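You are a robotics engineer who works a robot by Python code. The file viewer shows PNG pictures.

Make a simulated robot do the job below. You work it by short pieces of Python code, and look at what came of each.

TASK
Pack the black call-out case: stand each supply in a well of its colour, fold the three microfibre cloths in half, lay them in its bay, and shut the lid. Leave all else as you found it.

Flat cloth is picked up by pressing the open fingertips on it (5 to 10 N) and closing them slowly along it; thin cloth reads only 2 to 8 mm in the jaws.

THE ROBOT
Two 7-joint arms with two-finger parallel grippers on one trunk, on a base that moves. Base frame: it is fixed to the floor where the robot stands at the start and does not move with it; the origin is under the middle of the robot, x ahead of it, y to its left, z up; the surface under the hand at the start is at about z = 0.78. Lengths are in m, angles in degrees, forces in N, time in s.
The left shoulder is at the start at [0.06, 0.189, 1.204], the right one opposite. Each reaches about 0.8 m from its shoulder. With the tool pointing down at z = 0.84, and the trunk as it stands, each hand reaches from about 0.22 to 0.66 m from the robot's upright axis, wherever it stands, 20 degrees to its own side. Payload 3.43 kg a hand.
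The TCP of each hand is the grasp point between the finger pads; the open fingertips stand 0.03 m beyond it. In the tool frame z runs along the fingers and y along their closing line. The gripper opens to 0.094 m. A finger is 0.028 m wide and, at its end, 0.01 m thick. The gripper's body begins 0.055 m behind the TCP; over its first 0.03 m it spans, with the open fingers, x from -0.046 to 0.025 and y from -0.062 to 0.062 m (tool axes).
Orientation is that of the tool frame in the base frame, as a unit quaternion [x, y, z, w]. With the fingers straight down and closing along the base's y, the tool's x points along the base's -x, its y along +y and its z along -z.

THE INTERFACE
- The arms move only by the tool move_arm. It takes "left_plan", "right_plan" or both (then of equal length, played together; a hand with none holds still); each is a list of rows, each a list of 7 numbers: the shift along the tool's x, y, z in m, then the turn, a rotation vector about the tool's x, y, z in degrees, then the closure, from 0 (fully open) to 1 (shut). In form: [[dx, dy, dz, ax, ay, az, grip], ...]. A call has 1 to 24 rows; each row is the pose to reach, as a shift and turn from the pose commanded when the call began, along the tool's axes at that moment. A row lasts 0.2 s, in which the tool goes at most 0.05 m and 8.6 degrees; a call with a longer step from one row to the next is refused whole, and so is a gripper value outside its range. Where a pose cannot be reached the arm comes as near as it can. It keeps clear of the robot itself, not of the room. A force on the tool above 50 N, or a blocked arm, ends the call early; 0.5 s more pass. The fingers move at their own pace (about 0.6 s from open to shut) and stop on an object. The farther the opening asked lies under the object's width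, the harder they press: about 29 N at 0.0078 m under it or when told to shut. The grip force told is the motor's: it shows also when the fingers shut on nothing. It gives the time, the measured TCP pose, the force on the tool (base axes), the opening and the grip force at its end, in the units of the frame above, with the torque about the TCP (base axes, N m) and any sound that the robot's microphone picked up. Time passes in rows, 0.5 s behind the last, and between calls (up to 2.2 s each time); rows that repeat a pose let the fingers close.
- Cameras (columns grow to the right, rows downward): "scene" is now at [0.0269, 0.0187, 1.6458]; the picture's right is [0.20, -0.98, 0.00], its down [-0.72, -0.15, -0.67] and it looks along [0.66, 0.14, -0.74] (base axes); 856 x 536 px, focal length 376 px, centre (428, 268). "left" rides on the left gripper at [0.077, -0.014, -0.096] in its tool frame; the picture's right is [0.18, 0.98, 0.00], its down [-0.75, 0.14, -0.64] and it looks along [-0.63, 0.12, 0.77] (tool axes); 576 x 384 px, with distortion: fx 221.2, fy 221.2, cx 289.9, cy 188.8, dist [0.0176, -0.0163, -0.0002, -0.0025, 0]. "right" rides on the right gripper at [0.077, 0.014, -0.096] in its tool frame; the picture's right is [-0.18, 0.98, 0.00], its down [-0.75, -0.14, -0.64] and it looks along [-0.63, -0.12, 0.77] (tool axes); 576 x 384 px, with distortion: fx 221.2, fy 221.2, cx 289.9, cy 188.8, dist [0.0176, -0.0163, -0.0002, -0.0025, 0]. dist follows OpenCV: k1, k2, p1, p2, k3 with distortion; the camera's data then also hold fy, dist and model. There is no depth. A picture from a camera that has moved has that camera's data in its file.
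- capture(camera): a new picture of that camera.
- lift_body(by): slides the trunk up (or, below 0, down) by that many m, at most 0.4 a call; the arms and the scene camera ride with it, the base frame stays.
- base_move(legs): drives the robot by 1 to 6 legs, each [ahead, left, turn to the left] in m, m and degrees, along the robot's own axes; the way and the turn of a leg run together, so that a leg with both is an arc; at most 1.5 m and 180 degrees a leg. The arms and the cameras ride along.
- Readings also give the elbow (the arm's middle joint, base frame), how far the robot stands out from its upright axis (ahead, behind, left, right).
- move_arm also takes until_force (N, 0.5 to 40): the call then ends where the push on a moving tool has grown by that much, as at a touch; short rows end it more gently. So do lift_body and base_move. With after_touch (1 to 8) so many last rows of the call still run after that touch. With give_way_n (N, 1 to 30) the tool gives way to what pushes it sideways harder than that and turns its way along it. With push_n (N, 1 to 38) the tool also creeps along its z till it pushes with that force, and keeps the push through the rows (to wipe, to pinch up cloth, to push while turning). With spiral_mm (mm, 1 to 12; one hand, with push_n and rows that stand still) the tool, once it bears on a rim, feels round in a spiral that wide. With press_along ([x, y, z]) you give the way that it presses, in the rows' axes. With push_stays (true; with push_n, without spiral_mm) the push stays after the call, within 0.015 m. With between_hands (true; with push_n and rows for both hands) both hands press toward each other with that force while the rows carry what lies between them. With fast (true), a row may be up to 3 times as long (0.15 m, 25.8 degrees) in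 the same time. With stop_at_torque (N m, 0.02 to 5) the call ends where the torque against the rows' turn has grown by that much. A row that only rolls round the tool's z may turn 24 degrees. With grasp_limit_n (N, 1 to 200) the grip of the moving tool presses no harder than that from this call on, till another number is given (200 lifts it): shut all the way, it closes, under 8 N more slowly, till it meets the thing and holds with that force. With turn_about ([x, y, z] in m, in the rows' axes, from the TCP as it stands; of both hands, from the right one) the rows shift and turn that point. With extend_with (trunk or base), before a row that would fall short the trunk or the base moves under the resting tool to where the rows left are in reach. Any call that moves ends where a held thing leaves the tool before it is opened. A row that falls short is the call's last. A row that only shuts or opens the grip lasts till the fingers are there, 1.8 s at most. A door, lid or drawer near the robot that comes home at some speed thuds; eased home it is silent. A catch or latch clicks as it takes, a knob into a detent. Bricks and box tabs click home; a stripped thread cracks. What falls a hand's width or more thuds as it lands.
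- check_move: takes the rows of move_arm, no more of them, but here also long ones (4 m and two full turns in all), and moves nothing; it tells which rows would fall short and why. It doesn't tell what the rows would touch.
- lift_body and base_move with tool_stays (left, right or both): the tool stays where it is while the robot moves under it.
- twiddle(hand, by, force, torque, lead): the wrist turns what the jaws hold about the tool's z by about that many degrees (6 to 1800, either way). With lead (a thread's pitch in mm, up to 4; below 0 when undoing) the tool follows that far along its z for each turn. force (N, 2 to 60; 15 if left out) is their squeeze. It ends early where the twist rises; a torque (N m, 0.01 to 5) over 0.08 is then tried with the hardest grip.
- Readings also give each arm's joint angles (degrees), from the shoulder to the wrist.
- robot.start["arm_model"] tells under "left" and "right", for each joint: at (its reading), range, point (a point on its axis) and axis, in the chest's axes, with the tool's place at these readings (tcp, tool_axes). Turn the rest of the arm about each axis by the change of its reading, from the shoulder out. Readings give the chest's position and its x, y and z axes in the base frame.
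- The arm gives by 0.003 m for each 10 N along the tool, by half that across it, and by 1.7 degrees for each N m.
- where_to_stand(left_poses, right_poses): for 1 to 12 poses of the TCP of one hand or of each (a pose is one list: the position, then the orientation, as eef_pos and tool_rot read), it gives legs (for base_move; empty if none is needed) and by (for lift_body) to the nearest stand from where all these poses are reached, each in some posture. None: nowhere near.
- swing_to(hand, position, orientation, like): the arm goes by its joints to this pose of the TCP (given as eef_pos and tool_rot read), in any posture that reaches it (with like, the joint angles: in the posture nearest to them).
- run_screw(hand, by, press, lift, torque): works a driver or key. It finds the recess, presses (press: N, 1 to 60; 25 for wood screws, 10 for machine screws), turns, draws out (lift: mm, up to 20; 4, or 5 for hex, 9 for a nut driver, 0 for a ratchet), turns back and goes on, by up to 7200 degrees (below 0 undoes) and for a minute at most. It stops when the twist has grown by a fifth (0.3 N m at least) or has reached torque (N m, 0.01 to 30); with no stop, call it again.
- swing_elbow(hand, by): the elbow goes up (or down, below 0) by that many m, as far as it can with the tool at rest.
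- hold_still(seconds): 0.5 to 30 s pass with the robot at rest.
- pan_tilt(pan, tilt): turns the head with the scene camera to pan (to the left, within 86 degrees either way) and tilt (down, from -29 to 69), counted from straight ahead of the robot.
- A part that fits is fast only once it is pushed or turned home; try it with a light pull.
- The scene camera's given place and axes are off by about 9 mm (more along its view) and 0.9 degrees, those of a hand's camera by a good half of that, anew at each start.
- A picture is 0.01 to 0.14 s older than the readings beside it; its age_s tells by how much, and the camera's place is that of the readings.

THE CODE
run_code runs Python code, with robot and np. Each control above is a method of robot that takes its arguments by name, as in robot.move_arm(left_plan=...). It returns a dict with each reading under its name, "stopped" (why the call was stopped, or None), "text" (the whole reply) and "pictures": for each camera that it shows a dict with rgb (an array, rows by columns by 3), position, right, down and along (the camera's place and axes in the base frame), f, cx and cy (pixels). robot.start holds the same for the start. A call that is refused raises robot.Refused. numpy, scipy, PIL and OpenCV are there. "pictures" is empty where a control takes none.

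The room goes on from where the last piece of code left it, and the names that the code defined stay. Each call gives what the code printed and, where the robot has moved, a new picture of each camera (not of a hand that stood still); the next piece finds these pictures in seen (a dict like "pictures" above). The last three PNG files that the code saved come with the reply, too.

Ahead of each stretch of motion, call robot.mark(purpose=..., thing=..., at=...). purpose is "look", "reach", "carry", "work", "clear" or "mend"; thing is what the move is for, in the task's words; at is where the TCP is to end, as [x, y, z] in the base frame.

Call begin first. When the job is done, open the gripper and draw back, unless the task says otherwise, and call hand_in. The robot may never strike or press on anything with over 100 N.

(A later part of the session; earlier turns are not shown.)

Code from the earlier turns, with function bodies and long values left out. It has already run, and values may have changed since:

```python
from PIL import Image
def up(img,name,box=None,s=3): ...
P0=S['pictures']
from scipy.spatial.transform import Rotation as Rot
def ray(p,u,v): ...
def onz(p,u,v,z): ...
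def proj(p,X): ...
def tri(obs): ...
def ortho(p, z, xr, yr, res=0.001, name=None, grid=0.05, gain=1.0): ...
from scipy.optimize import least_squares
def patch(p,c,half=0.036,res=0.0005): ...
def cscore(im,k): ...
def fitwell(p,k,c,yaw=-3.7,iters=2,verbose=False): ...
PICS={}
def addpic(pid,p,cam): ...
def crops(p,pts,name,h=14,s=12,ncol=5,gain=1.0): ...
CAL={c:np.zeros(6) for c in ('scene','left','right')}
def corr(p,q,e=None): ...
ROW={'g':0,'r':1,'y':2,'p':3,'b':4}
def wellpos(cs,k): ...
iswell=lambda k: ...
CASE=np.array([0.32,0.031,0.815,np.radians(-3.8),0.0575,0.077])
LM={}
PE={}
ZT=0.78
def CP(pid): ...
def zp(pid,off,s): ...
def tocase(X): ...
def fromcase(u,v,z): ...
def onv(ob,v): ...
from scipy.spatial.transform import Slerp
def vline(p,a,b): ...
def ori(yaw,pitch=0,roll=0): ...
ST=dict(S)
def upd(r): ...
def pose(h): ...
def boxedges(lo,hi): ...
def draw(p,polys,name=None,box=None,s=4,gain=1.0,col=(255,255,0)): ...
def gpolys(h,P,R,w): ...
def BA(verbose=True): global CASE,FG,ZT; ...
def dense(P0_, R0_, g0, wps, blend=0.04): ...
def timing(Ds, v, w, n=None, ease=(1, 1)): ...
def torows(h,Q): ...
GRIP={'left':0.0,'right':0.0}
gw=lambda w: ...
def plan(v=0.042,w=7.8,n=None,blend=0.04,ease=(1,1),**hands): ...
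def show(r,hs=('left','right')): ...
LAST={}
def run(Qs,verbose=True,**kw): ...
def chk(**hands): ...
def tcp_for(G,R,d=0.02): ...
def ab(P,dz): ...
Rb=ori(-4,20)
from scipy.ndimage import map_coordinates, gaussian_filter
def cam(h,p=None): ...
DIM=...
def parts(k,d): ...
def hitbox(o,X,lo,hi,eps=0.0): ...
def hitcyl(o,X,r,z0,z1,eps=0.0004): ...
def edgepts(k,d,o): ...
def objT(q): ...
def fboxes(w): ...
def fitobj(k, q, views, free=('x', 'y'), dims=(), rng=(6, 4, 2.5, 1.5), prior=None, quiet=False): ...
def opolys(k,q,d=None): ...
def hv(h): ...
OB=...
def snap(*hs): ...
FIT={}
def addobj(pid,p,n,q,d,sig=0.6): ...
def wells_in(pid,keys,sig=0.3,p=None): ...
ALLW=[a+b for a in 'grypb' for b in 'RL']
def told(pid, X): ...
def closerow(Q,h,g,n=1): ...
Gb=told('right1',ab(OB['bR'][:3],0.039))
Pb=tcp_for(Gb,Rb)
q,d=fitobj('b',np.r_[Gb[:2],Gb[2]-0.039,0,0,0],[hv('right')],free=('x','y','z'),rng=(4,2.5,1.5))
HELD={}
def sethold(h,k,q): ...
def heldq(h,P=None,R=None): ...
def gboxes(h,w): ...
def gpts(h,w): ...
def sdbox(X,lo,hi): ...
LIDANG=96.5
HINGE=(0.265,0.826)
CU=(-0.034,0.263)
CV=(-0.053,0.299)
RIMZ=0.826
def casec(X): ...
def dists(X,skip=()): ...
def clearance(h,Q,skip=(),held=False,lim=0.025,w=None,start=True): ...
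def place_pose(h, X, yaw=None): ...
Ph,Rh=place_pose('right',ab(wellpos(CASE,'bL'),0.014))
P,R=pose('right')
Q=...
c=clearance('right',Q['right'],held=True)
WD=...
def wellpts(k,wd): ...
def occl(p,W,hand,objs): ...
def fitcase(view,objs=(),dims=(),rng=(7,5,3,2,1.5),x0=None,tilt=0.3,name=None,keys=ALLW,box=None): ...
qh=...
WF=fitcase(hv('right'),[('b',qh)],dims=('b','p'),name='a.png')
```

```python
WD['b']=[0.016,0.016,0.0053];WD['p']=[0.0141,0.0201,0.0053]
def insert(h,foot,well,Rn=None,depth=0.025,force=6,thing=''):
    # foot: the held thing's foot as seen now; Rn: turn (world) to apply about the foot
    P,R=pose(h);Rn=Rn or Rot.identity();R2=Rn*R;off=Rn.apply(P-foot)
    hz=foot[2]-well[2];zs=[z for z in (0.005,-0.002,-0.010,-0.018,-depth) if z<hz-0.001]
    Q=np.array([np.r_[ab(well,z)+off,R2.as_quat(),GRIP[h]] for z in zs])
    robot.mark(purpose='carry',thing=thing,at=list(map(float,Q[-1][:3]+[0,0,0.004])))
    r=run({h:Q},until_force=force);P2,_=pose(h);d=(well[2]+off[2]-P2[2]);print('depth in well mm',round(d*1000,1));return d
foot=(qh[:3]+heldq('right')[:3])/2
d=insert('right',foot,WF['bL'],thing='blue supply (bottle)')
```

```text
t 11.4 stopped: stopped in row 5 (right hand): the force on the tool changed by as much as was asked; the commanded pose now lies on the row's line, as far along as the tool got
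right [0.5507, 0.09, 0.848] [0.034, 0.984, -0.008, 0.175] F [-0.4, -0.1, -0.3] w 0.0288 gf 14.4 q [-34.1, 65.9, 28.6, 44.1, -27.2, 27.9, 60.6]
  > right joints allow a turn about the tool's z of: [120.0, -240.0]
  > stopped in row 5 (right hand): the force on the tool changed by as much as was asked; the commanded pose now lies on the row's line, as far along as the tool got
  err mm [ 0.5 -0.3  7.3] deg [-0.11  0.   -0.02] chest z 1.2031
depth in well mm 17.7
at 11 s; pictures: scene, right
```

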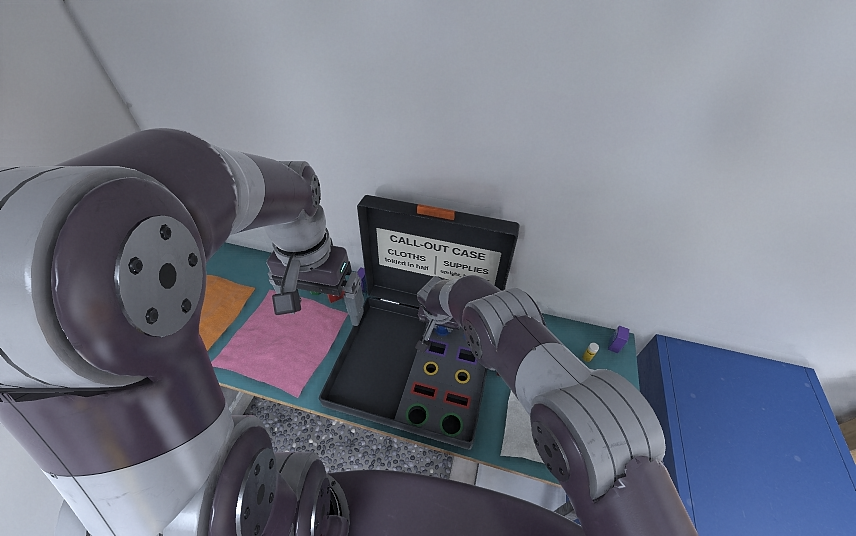

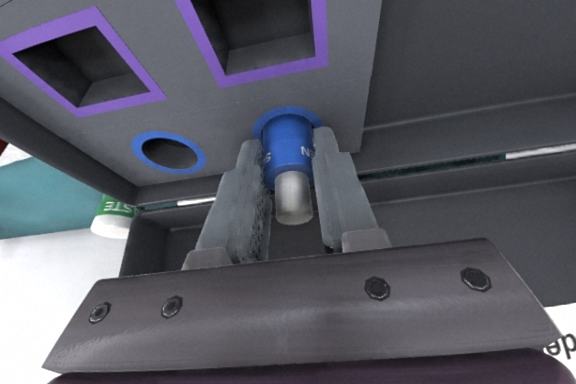

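```python
def seat(n,k,yaw=None):
    OB[n]=np.r_[ab(wellpos(CASE,k),-0.018),CASE[3]+np.pi/2 if yaw is None else yaw,0,0]
def release(h,w,n):
    P,R=pose(h);robot.mark(purpose='clear',thing=n,at=list(map(float,P+[0,0,0.06])))
    r=run({h:np.array([np.r_[P,R.as_quat(),gw(w)]])},verbose=False);HELD.pop(h,None);print('open',ST[h+'_grip_width'],ST[h+'_wrist_force']);return r
seat('bL*','bL')
release('right',0.044,'blue supply (bottle)')
Rp=ori(-15.7,20);Gp=told('right1',ab(OB['pR'][:3],0.042));Pp=tcp_for(Gp,Rp);pre=Pp+[-0.012,0.003,0.048];P,R=pose('right')
Q=plan(right=[(P+[-0.02,0,0.078],R,gw(0.044)),(np.array([0.52,-0.13,0.93]),ori(-10,20),gw(0.046)),(pre+[-0.012,0.012,0.03],Rp,gw(0.048)),(pre,Rp,gw(0.048))],blend=0.03)
c=clearance('right',Q['right']);print(len(Q['right']))
if min([v[0] for v in c.values()]+[99])>=4:
    robot.mark(purpose='reach',thing='purple supply (wipes pack)',at=list(map(float,Pp)))
    r=run(Q);snap('right')
    q,d=fitobj('p',OB['pR'],[hv('right')],free=('x','y','z','yaw'),rng=(6,4,2.5,1.5),prior={'z':0.001});draw(cam('right'),opolys('p',q),'a.png',(190,30,400,230),4)
```

```text
open 0.0437 [-0.4, -0.1, -0.1]
clear mm (row): {'lid': (19, 0.0), 'rim': (12, 0.0), 'foam': (8, 0.0), 'pR': (19, 15.0), 'bL*': (7, 0.25)}
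15
t 16.1 stopped: None
right [0.5949, -0.3482, 0.8899] [0.136, 0.976, -0.021, 0.171] F [-0.9, 0.1, -0.3] w 0.0468 gf 0.0 q [16.8, 61.3, 14.8, 68.4, 2.5, 15.6, -3.2]
  > right joints allow a turn about the tool's z of: [170.0, -170.0]
  err mm [-1.3 -0.3 -1.3] deg [ 0.35  0.08 -0.11] chest z 1.2031
p pos [ 0.6113 -0.3516  0.7867] yaw/tilt [-14.7   0.    0. ] {} n 75 med 0.2
at 16 s; pictures: scene, right, a.png
```

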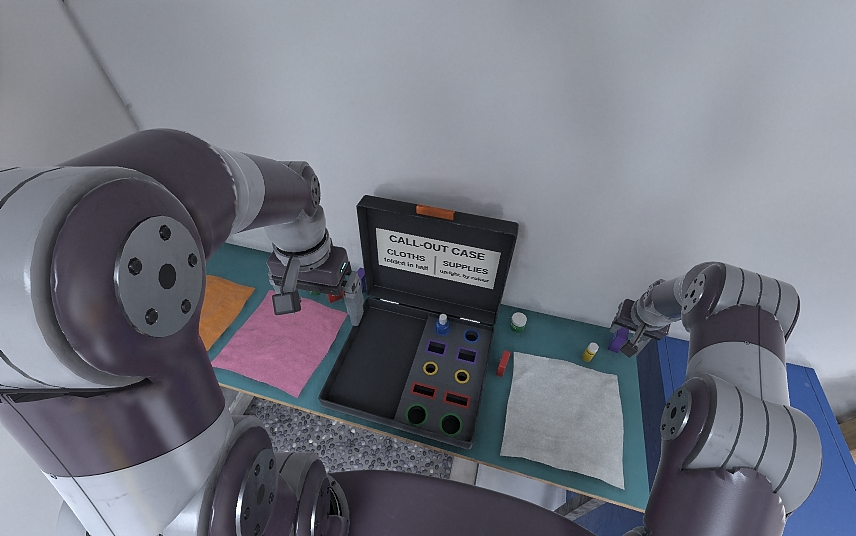

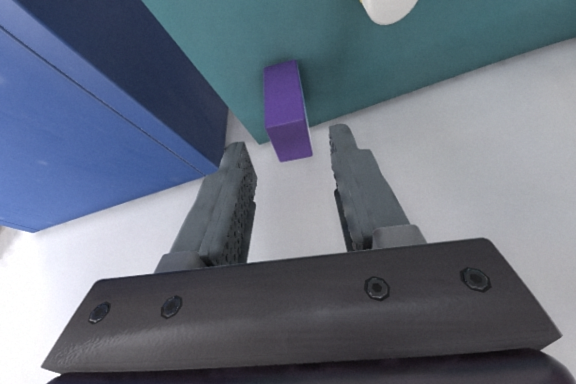

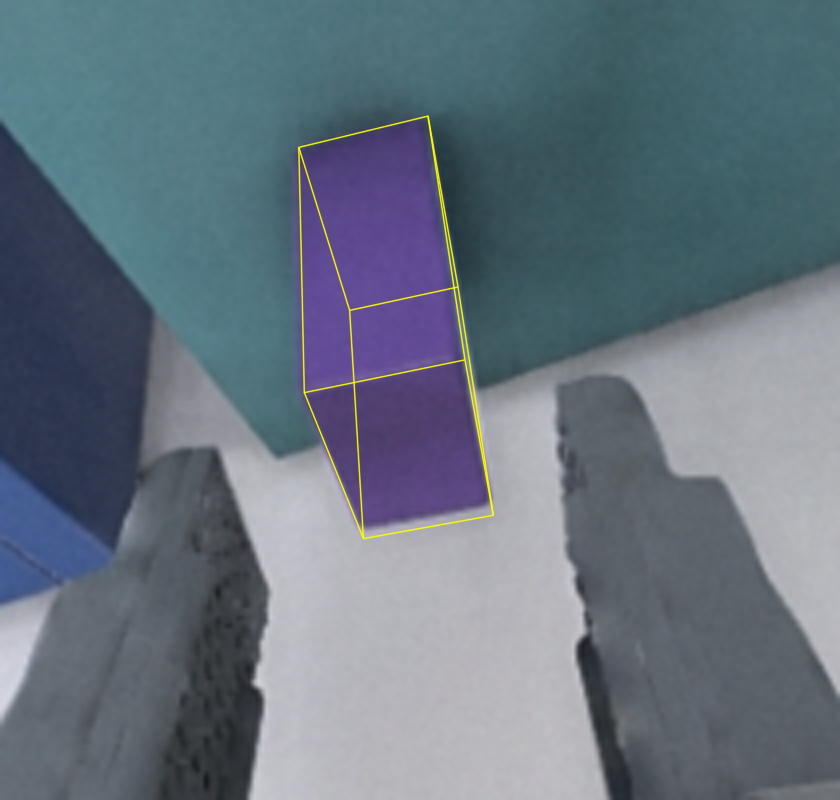

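```python
V=hv('right')
for z0 in (0.781,0.783,0.785):
    q,d=fitobj('p',[0.6155-(z0-0.781)*0.8,-0.3521,z0,OB['pR'][3],0,0],[V],free=('x','y','yaw'),dims=('a','b','H'),rng=(5,4,2.5,1.5))
print('table corner',onz(V[0],190+(279+.5)/4-.5,30+(459+.5)/4-.5,0.7814),LM['tFR'])
q,d=fitobj('p',[0.614,-0.3521,0.783,OB['pR'][3],0,0],[V],free=('x','y','z','yaw','rx','ry'),rng=(5,4,2.5,1.5))
draw(V[0],opolys('p',q,d),'a.png',(230,40,350,180),7)
```

```text
p pos [ 0.6137 -0.3528  0.781 ] yaw/tilt [-14.7   0.    0. ] {'a': 0.0178, 'b': 0.0126, 'H': 0.0641} n 90 med 0.23
p pos [ 0.6124 -0.3522  0.783 ] yaw/tilt [-14.6   0.    0. ] {'a': 0.0175, 'b': 0.0124, 'H': 0.0634} n 89 med 0.23
p pos [ 0.6111 -0.3518  0.785 ] yaw/tilt [-14.8   0.    0. ] {'a': 0.0173, 'b': 0.0123, 'H': 0.0626} n 89 med 0.21
table corner [ 0.6634 -0.4101  0.7814] [ 0.6661 -0.4091  0.7814]
p pos [ 0.6134 -0.352   0.7825] yaw/tilt [-14.6   0.8   1.2] {} n 80 med 0.32
at 16 s; pictures: a.png
```

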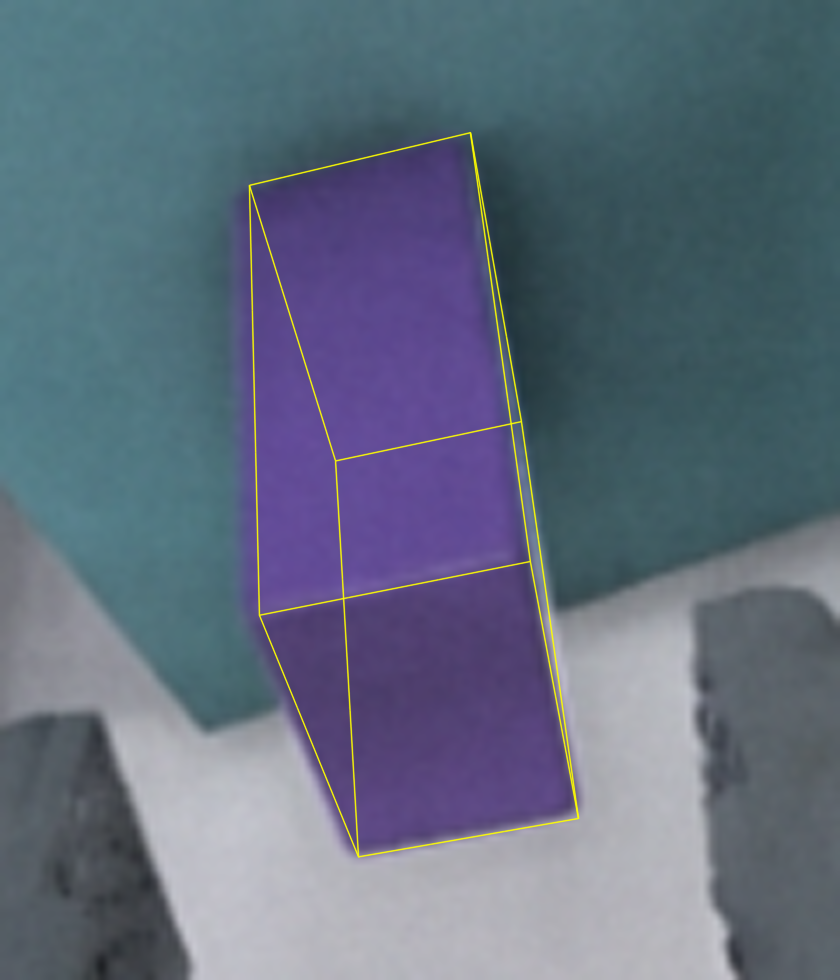

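```python
DIM['p']=dict(a=0.018,b=0.012,H=0.062)
Rp=ori(-15,20);Gp=np.array([0.6122,-0.3528,0.784+0.040]);Pp=tcp_for(Gp,Rp)
robot.mark(purpose='reach',thing='purple supply (wipes pack)',at=list(map(float,Pp)))
Q=plan(right=[(Pp,Rp,gw(0.040))],v=0.028)
r=run(closerow(Q,'right',1.0),grasp_limit_n=9)
snap('right')
q,d=fitobj('p',np.r_[Gp[:2],0.784,np.radians(-15),0,0],[hv('right')],free=('x','y','z','yaw'),rng=(4,2.5,1.5),prior={'z':0.001,'yaw':0.005})
P,R=pose('right');print('in tool',R.inv().apply(ab(q[:3],0.04)-P))
draw(cam('right'),opolys('p',q),'a.png',(210,70,380,240),5)
```

```text
t 18.3 stopped: None
right [0.6051, -0.3508, 0.8423] [0.128, 0.976, -0.024, 0.172] F [-0.9, -0.4, 0.5] w 0.0278 gf 7.4 q [16.7, 71.0, 13.3, 60.2, 1.5, 15.4, -3.2]
  > right joints allow a turn about the tool's z of: [170.0, -170.0]
  err mm [-0.5  0.2 -0.5] deg [-0.16  0.03  0.03] chest z 1.2031
p pos [ 0.6136 -0.3537  0.7828] yaw/tilt [-16.4   0.    0. ] {} n 85 med 0.34
in tool [-0.0017 -0.0005  0.0214]
at 18 s; pictures: scene, right, a.png
```

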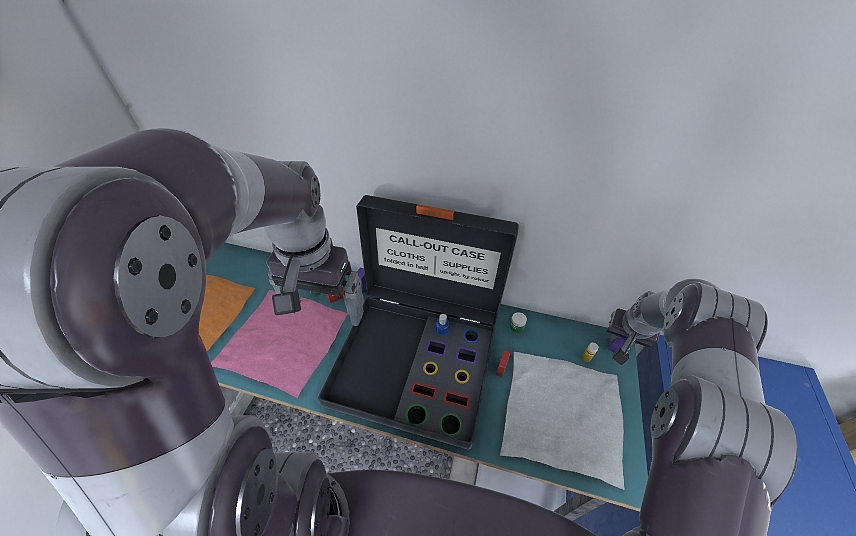

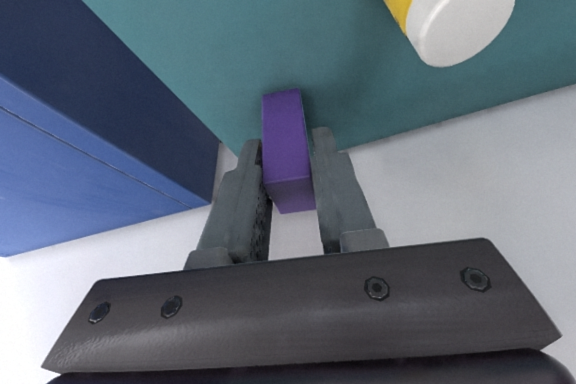

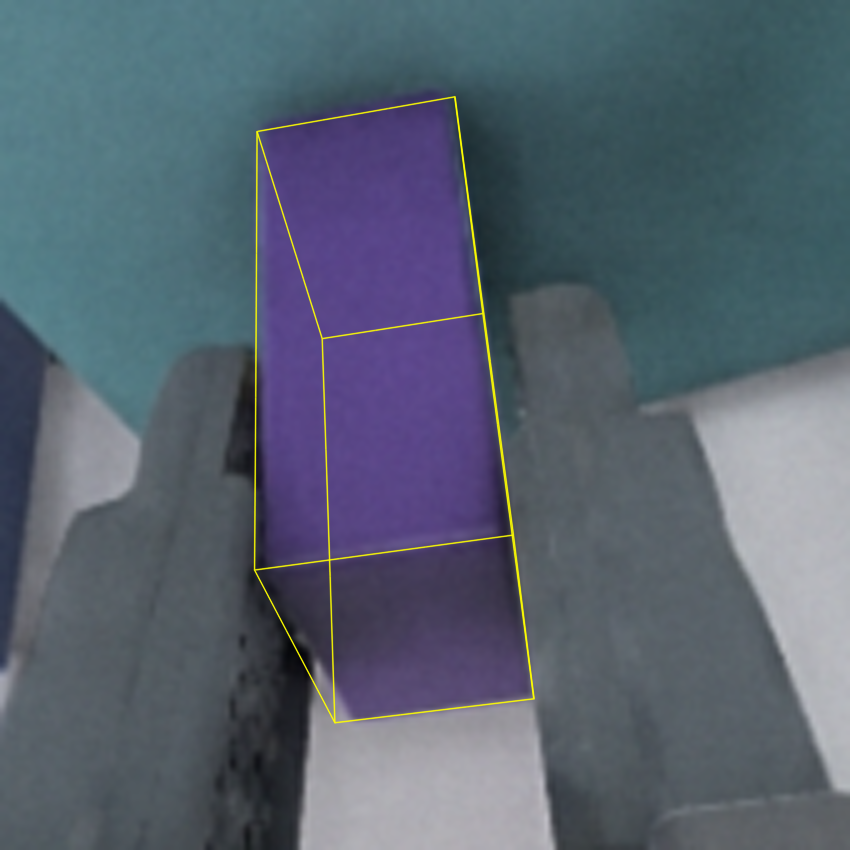

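```python
rr=robot.capture(camera='right');print(rr['text']);print(rr.keys())
up(np.clip(rr['pictures']['right']['rgb']*1.6,0,255).astype(np.uint8),'a.png',(220,110,370,270),7)
up(np.clip(P0['right']['rgb']*1.2,0,255).astype(np.uint8),'b.png',(100,110,540,290),4)
```

```text
taken
dict_keys(['stopped', 'text', 'taken', 'pictures'])
at 18 s; pictures: a.png, b.png
```

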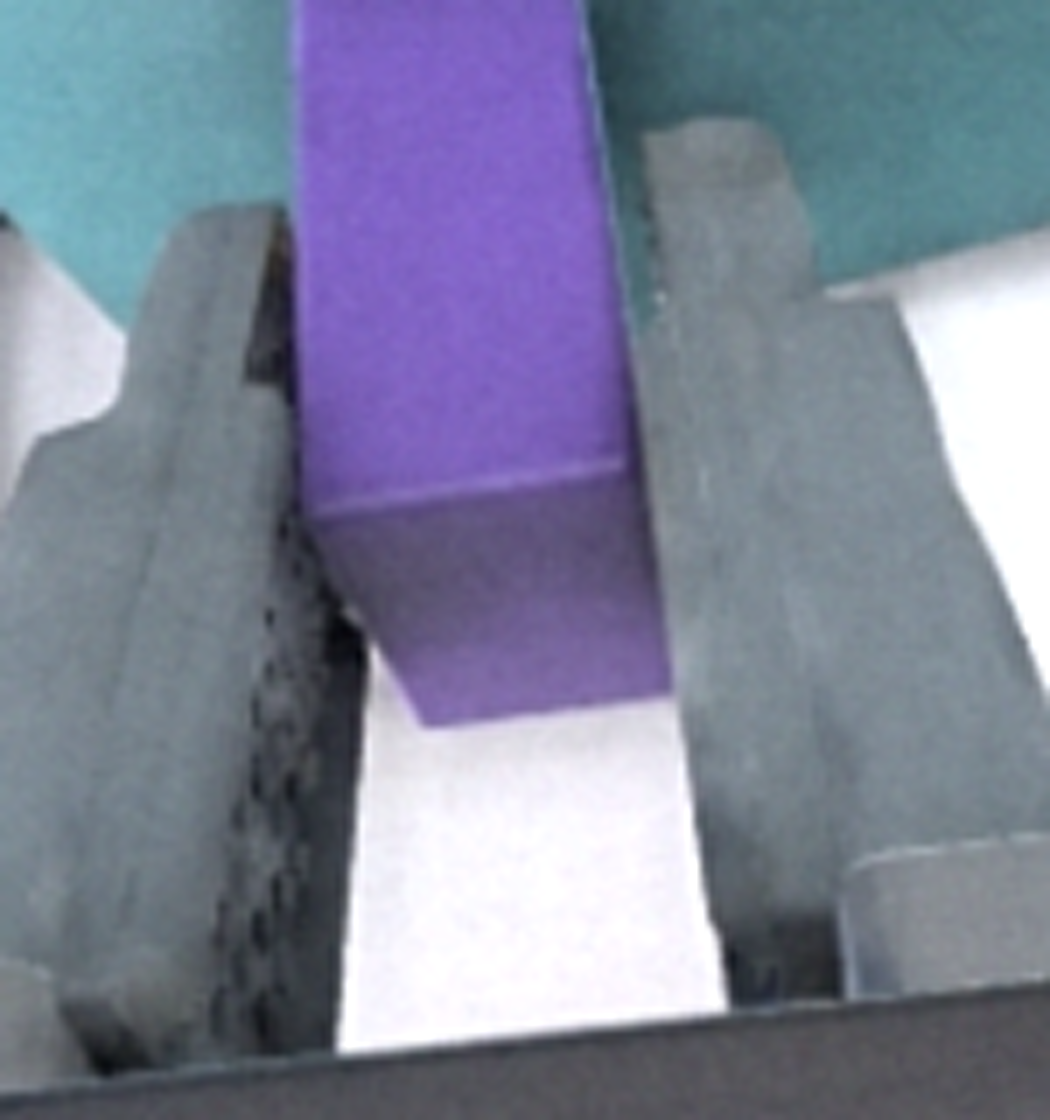

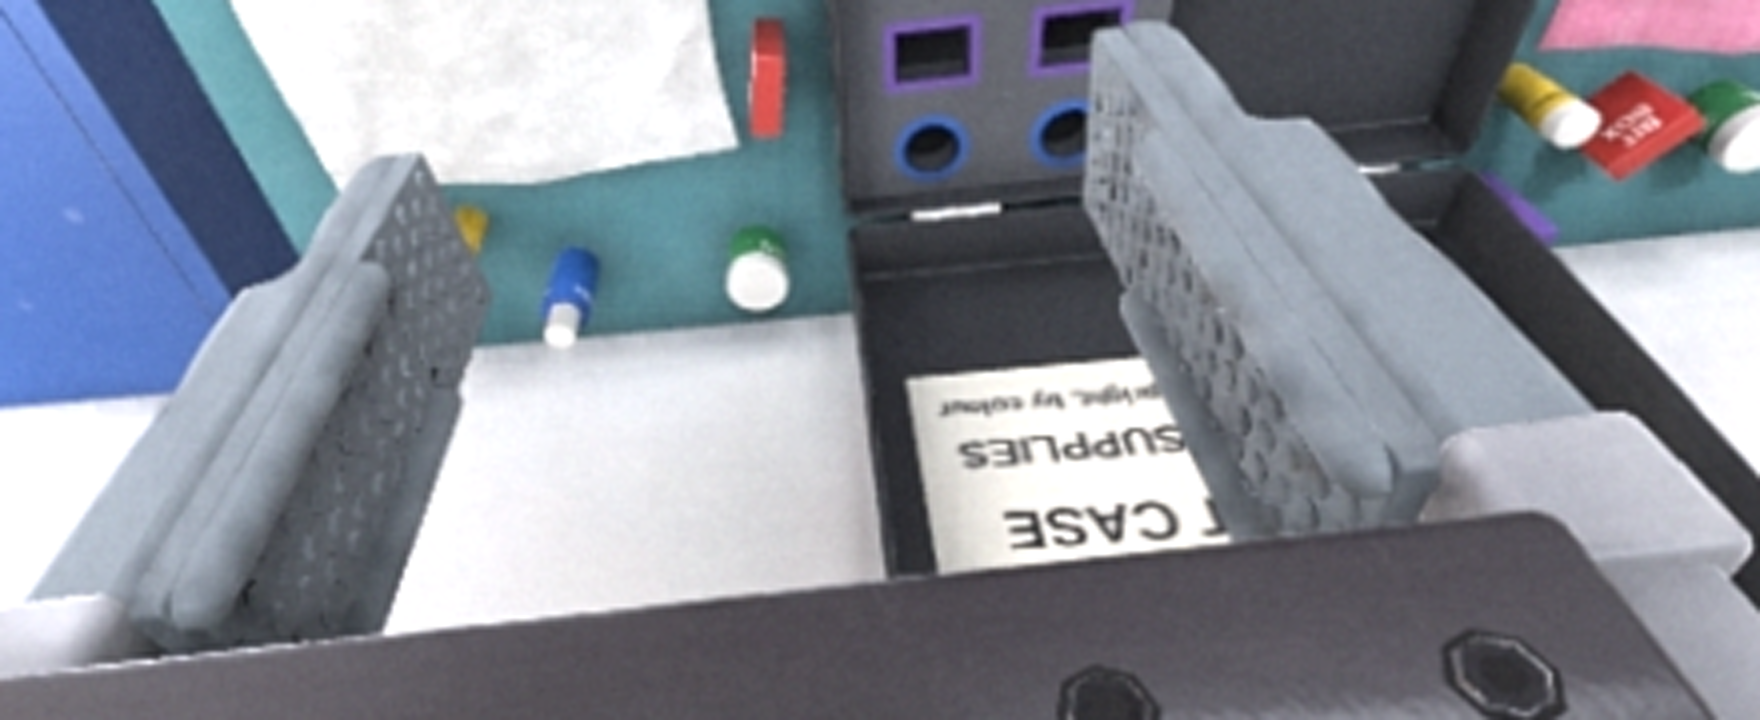

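```python
q[3]=np.radians(-15.2);q[0]-=0.0005;sethold('right','p',q);del OB['pR']
WOFF={'right':np.array([-0.0019,0,0.0019]),'left':np.zeros(3)}
def carry(h,well,vias,yaw=None,thing='',hz=0.013,minc=5,blend=0.03,go=True,Rp=None):
    W=ab(wellpos(CASE,well),hz)+WOFF[h];Ph,Rh=place_pose(h,W,yaw);P,R=pose(h);sl=Slerp([0,1],Rot.concatenate([R,Rh]));t=HELD[h][1]
    wps=[]
    for F,f in vias:   # foot positions and the share of the turn done
        Rv=sl(f);wps.append((np.array(F)-Rv.apply(t),Rv,None))
    Q=plan(**{h:wps+[(Ph,Rh,None)]},blend=blend);c=clearance(h,Q[h],held=True);print('rows',len(Q[h]),chk(**{h:[(q[:3],Rot.from_quat(q[3:7])) for q in Q[h][::2]]+[(Ph+[0,0,-0.03],Rh)]}))
    clearance(h,[np.r_[Ph,Rh.as_quat(),0],np.r_[Ph+[0,0,-0.018-hz],Rh.as_quat(),0]],w=ST[h+'_grip_width']+0.012,start=False)
    if go and min([v[0] for v in c.values()]+[99])>=minc:
        robot.mark(purpose='carry',thing=thing,at=list(map(float,Ph+[0,0,-0.018-hz])));run(Q);return True
def seatedobjs(): return [(n[0],q) for n,q in OB.items() if n.endswith('*')]
def aim(h,well,free=('x','y','z','rx','ry'),prior={'z':0.0005,'rx':0.02,'ry':0.02},dims=()):
    snap(h);k=HELD[h][0];q0=heldq(h)
    qh,_=fitobj(k,q0,[hv(h)],free=free,rng=(3,2,1.5),prior=prior);print('  carried',q0[:3],np.round(np.degrees(q0[3:]),1))
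    WF=fitcase(hv(h),[(k,qh)]+seatedobjs(),name='a.png',dims=dims,x0=np.r_[WOFF[h],0,0,0])
    print('well',WF[well],'yaw',np.degrees(WF['yaw']),'foot-well mm',np.round((qh[:3]-WF[well])*1000,1),np.round((q0[:3]-WF[well])*1000,1));return qh,q0,WF
f0=heldq('right')[:3];W=wellpos(CASE,'pR')
ok=carry('right','pR',[(f0+[-0.005,0,0.075],0.05),([0.52,-0.16,0.87],0.6),(W+[0,-0.015,0.052],0.97)],yaw=CASE[3]+np.pi/2,thing='purple supply (wipes pack)')
if ok: qh,q0,WF=aim('right','pR',dims=('y',))
```

```text
clear mm (row): {'held-rim': (25, 15.75), 'held-yR': (24, 4.5)}
rows 17 every row is in reach
clear mm (row): {'foam': (10, 1.0)}
t 22.9 stopped: None
right [0.4932, 0.008, 0.8808] [-0.673, 0.719, 0.118, 0.127] F [0.3, 0.3, -0.1] w 0.0274 gf 7.7 q [-16.5, 46.7, 39.3, 63.0, 40.0, 29.8, -104.6]
  > right joints allow a turn about the tool's z of: [280.0, -70.0]
  err mm [ 0.4 -0.1 -0.1] deg [-0.04  0.09 -0.14] chest z 1.2029
p pos [0.4948 0.0155 0.8228] yaw/tilt [86.  -0.1  0.5] {} n 72 med 0.26
  carried [0.4944 0.0163 0.8213] [86.  -0.   0.1]
case offset mm [-0.6  0.2  1.8] deg [-0.77 -0.51 -0.03] n 459 med 0.24 {'y': array([0.0119, 0.0122, 0.0053])}
well [0.4953 0.0166 0.8082] yaw -3.912807981618066 foot-well mm [-0.4 -1.1 14.6] [-0.9 -0.3 13.1]
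at 23 s; pictures: scene, right, a.png
```

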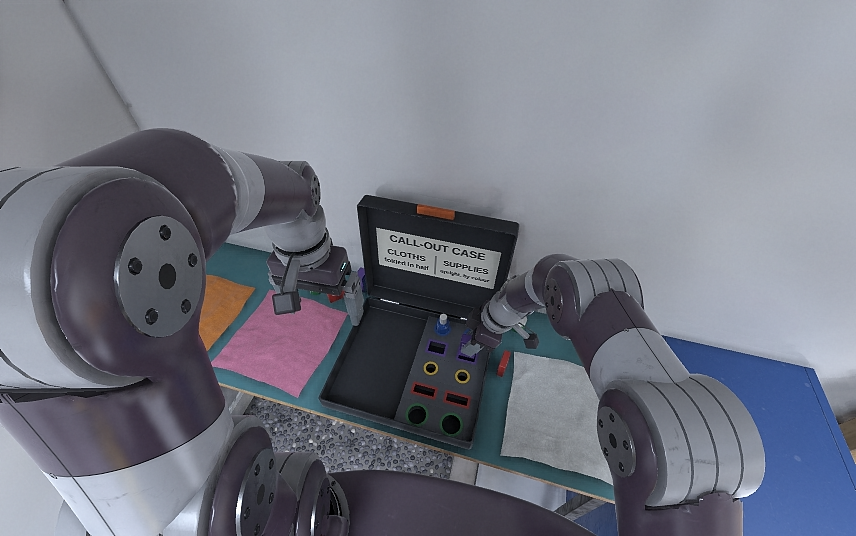

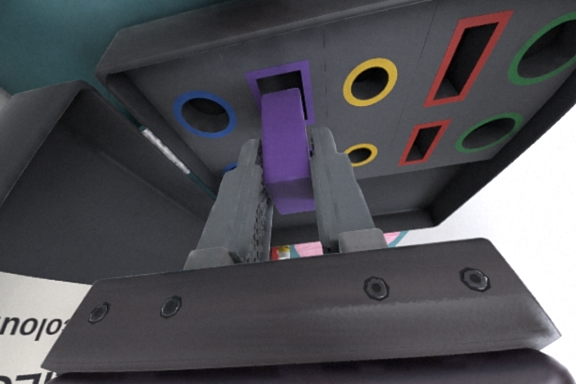

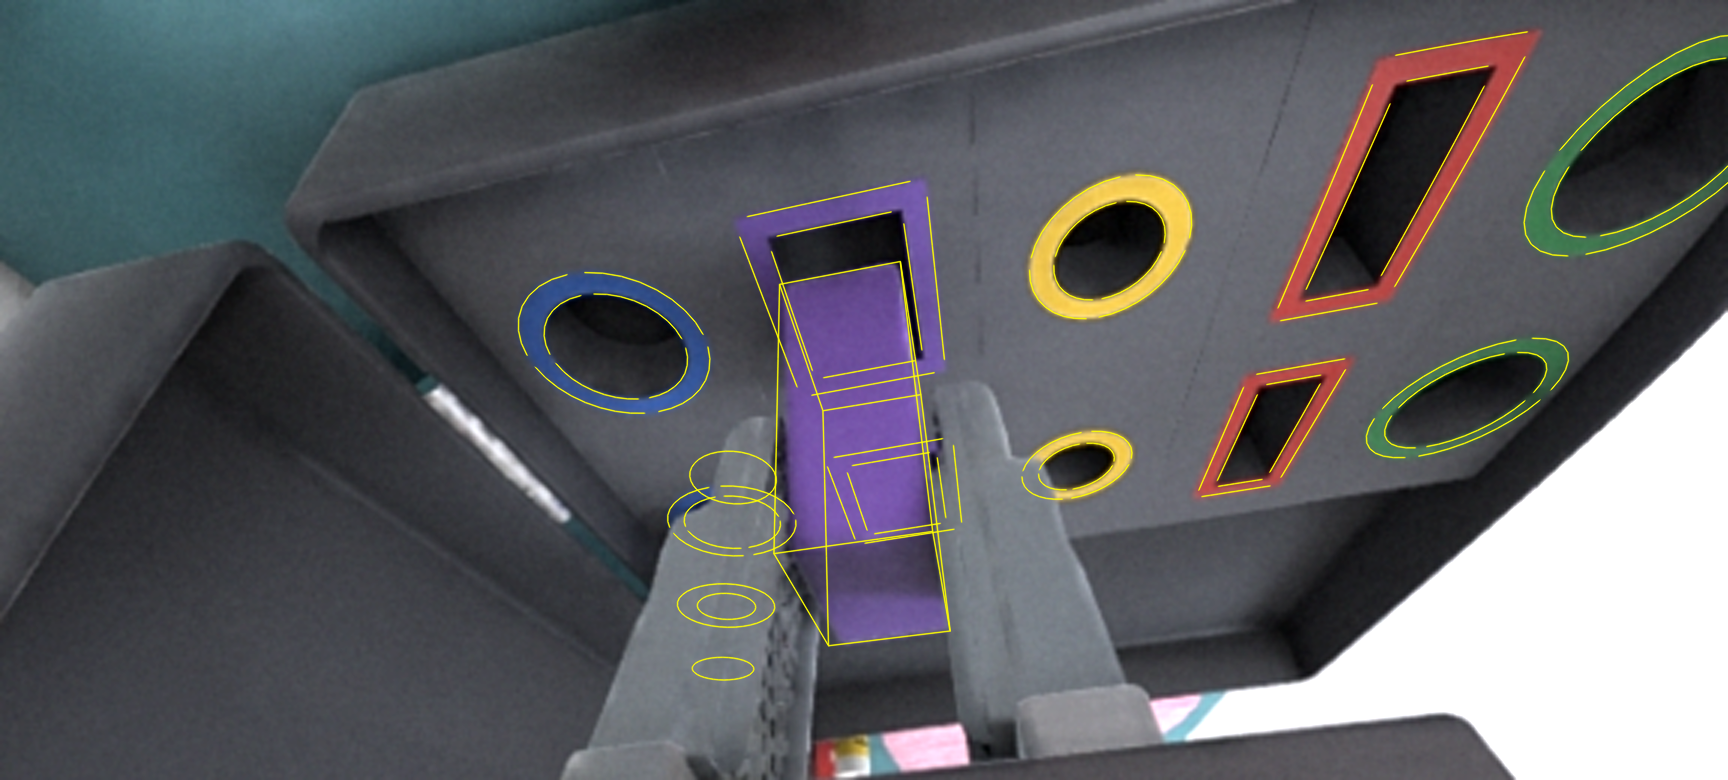

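```python
WD['y']=[0.012,0.012,0.0053];WD['g']=[0.02,0.02,0.0053];WD['r']=[0.009,0.0245,0.0053]
d=insert('right',(qh[:3]+q0[:3])/2,WF['pR'],force=4,depth=0.023,thing='purple supply (wipes pack)')
```

```text
t 24.3 stopped: stopped in row 3 (right hand): the force on the tool changed by as much as was asked; the commanded pose now lies on the row's line, as far along as the tool got
right [0.4945, 0.0087, 0.8688] [-0.674, 0.719, 0.118, 0.126] F [0.0, 0.3, 0.2] w 0.0274 gf 7.6 q [-16.5, 48.8, 39.4, 61.3, 40.5, 29.5, -105.3]
  > right joints allow a turn about the tool's z of: [290.0, -70.0]
  > stopped in row 3 (right hand): the force on the tool changed by as much as was asked; the commanded pose now lies on the row's line, as far along as the tool got
  err mm [ 0.6 -0.  24.8] deg [-0.09  0.07  0.1 ] chest z 1.2029
depth in well mm -1.8
at 24 s; pictures: scene, right
```

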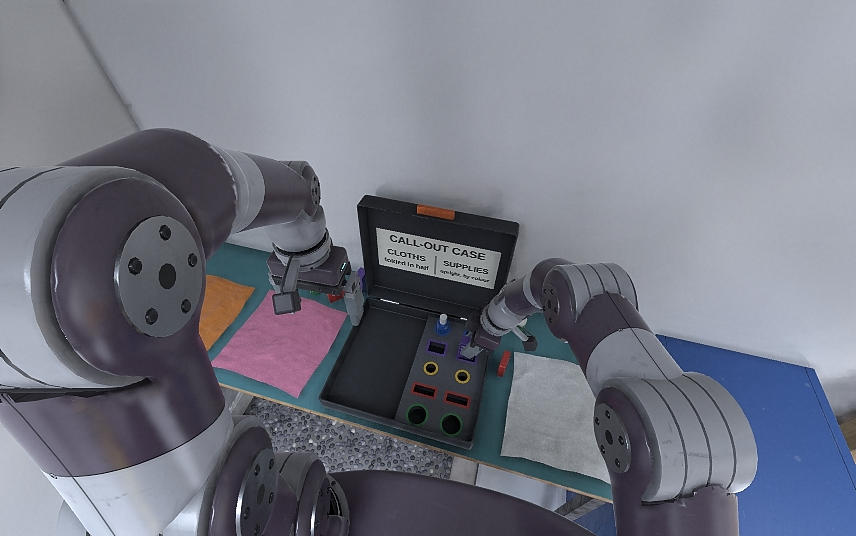

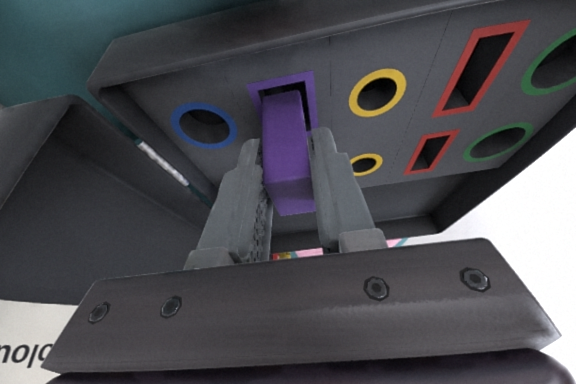

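```python
snap('right');V=hv('right');q0=heldq('right')
qh,dd=fitobj('p',q0,[V],free=('x','y','z','rx','ry'),rng=(3,2,1.5),prior={'z':0.001,'rx':0.03,'ry':0.03})
WF=fitcase(V,[('p',qh)]+seatedobjs(),x0=WF['x'],dims=('p',))
print('foot-well',(qh[:3]-WF['pR'])*1000)
Rc=Rot.from_euler('z',WF['yaw']);pol=[WF['pR']+Rc.apply(np.array([[sx*0.0141,sy*0.0201,0] for sx,sy in((1,1),(1,-1),(-1,-1),(-1,1),(1,1))]))]
a=draw(V[0],opolys('p',qh)+pol,None,(235,60,335,225),7,1.7);b=draw(V[0],[],None,(235,60,335,225),7,1.7)
Image.fromarray(np.hstack([a,b])).save('a.png')
```

```text
p pos [0.496  0.0176 0.811 ] yaw/tilt [86.1  1.   0.4] {} n 72 med 0.23
case offset mm [-1.1  0.5  1.6] deg [-0.7  -0.55 -0.04] n 451 med 0.22 {'p': array([0.014 , 0.0201, 0.0055])}
foot-well [1.2181 0.598  2.9078]
at 24 s; pictures: a.png
```

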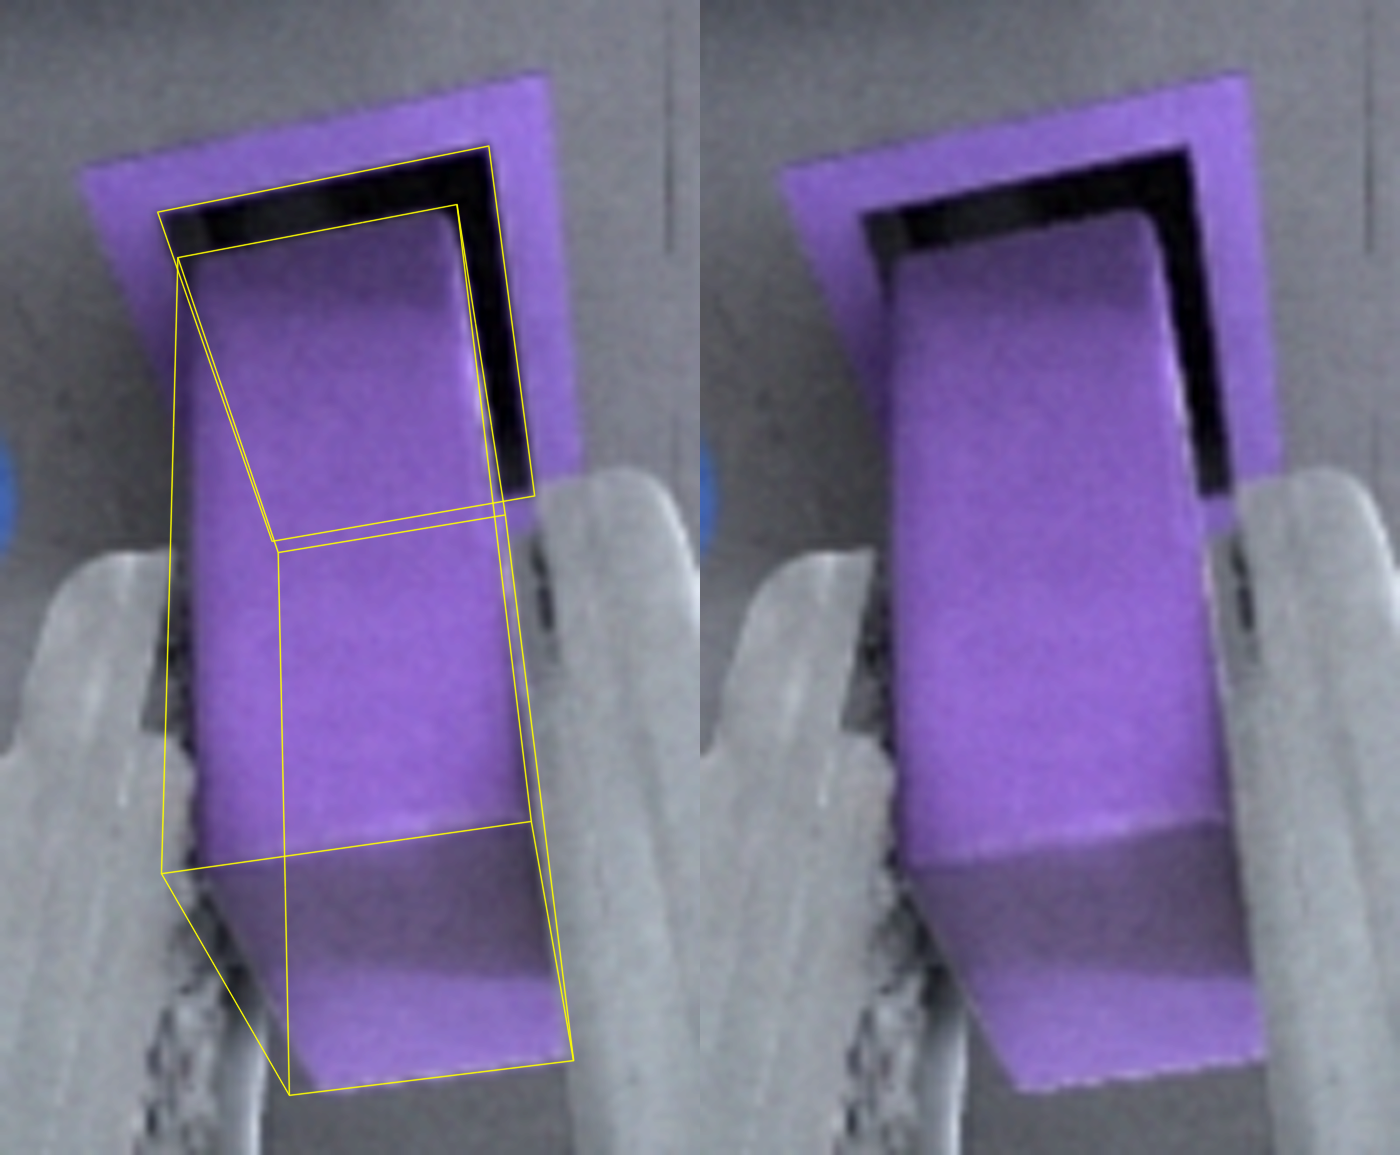

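```python
zz=lambda X,Y:(235+(X+.5)/7-.5,60+(Y+.5)/7-.5)
for nm,pt in {'well c1':(160,213),'well c2':(488,147),'foot c1':(187,259),'foot c2':(455,206),'foot mid':(320,233)}.items():
    print(nm,np.round(Rc.inv().apply(onz(V[0],*zz(*pt),WF['pR'][2])-WF['pR'])*1000,1))
```

```text
well c1 [ 13.9 -19.9   0. ]
well c2 [-14.1 -20.    0. ]
foot c1 [ 13.  -15.1   0. ]
foot c2 [-10.6 -15.2   0. ]
foot mid [  1.1 -15.1   0. ]
at 24 s; pictures: none, as the robot has not moved
```

```python
P,R=pose('right');sh=Rc.apply([-0.0011,-0.0024,0])
Q=np.array([np.r_[P+sh+[0,0,z],R.as_quat(),1.0] for z in (0.0005,-0.005,-0.012,-0.019,-0.024)])
robot.mark(purpose='mend',thing='purple supply (wipes pack)',at=list(map(float,P+sh+[0,0,-0.02])))
r=run({'right':Q},until_force=4);print('down',(P[2]-pose('right')[0][2])*1000)
```

```text
t 25.4 stopped: stopped in row 3 (right hand): the force on the tool changed by as much as was asked; the commanded pose now lies on the row's line, as far along as the tool got
right [0.4934, 0.0064, 0.8682] [-0.674, 0.719, 0.118, 0.126] F [-0.1, 0.3, -0.1] w 0.0274 gf 7.5 q [-16.3, 48.6, 39.8, 61.4, 40.8, 29.3, -105.8]
  > right joints allow a turn about the tool's z of: [290.0, -70.0]
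  > stopped in row 3 (right hand): the force on the tool changed by as much as was asked; the commanded pose now lies on the row's line, as far along as the tool got
  err mm [ 0.2  0.  23.4] deg [0. 0. 0.] chest z 1.2029
down 0.6000000000000449
at 25 s; pictures: scene
```

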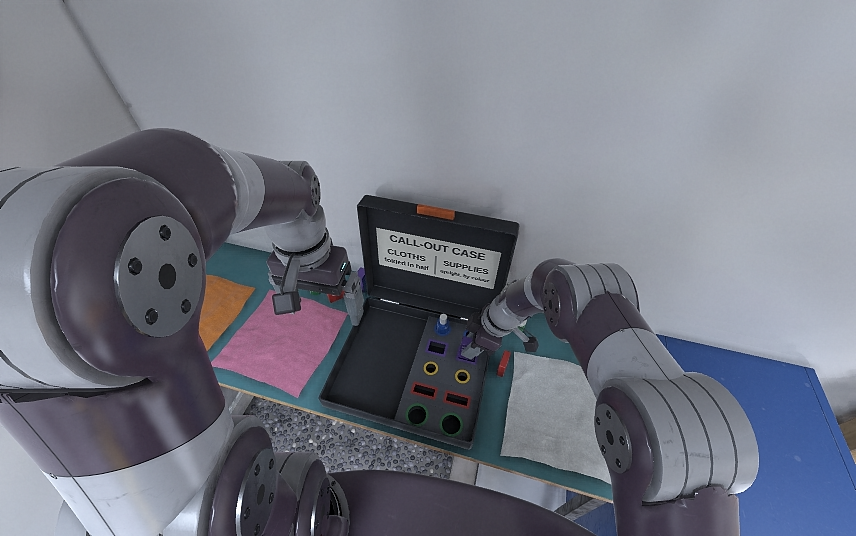

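```python
Vold=V;snap('right');V=hv('right');q0=heldq('right')
qh,dd=fitobj('p',q0,[V],free=('x','y','z','rx','ry'),rng=(3,2,1.5),prior={'z':0.001,'rx':0.03,'ry':0.03})
WF=fitcase(V,[('p',qh)]+seatedobjs(),x0=WF['x'],dims=('p',))
print('foot-well',(qh[:3]-WF['pR'])*1000)
a=draw(Vold[0],[],None,(235,60,335,225),7,1.7);b=draw(V[0],[],None,(235,60,335,225),7,1.7)
Image.fromarray(np.hstack([a,b])).save('a.png')
snap('scene');up(np.clip(LAST['scene']['rgb']*1.6,0,255).astype(np.uint8),'b.png',(420,300,520,390),12)
```

```text
p pos [0.4948 0.0146 0.8088] yaw/tilt [86.1 -0.8  0.6] {} n 66 med 0.22
case offset mm [-1.   0.5  1.7] deg [-0.75 -0.52 -0.02] n 438 med 0.23 {'p': array([0.0141, 0.0203, 0.0053])}
foot-well [-0.0918 -2.3752  0.6107]
at 25 s; pictures: a.png, b.png
```

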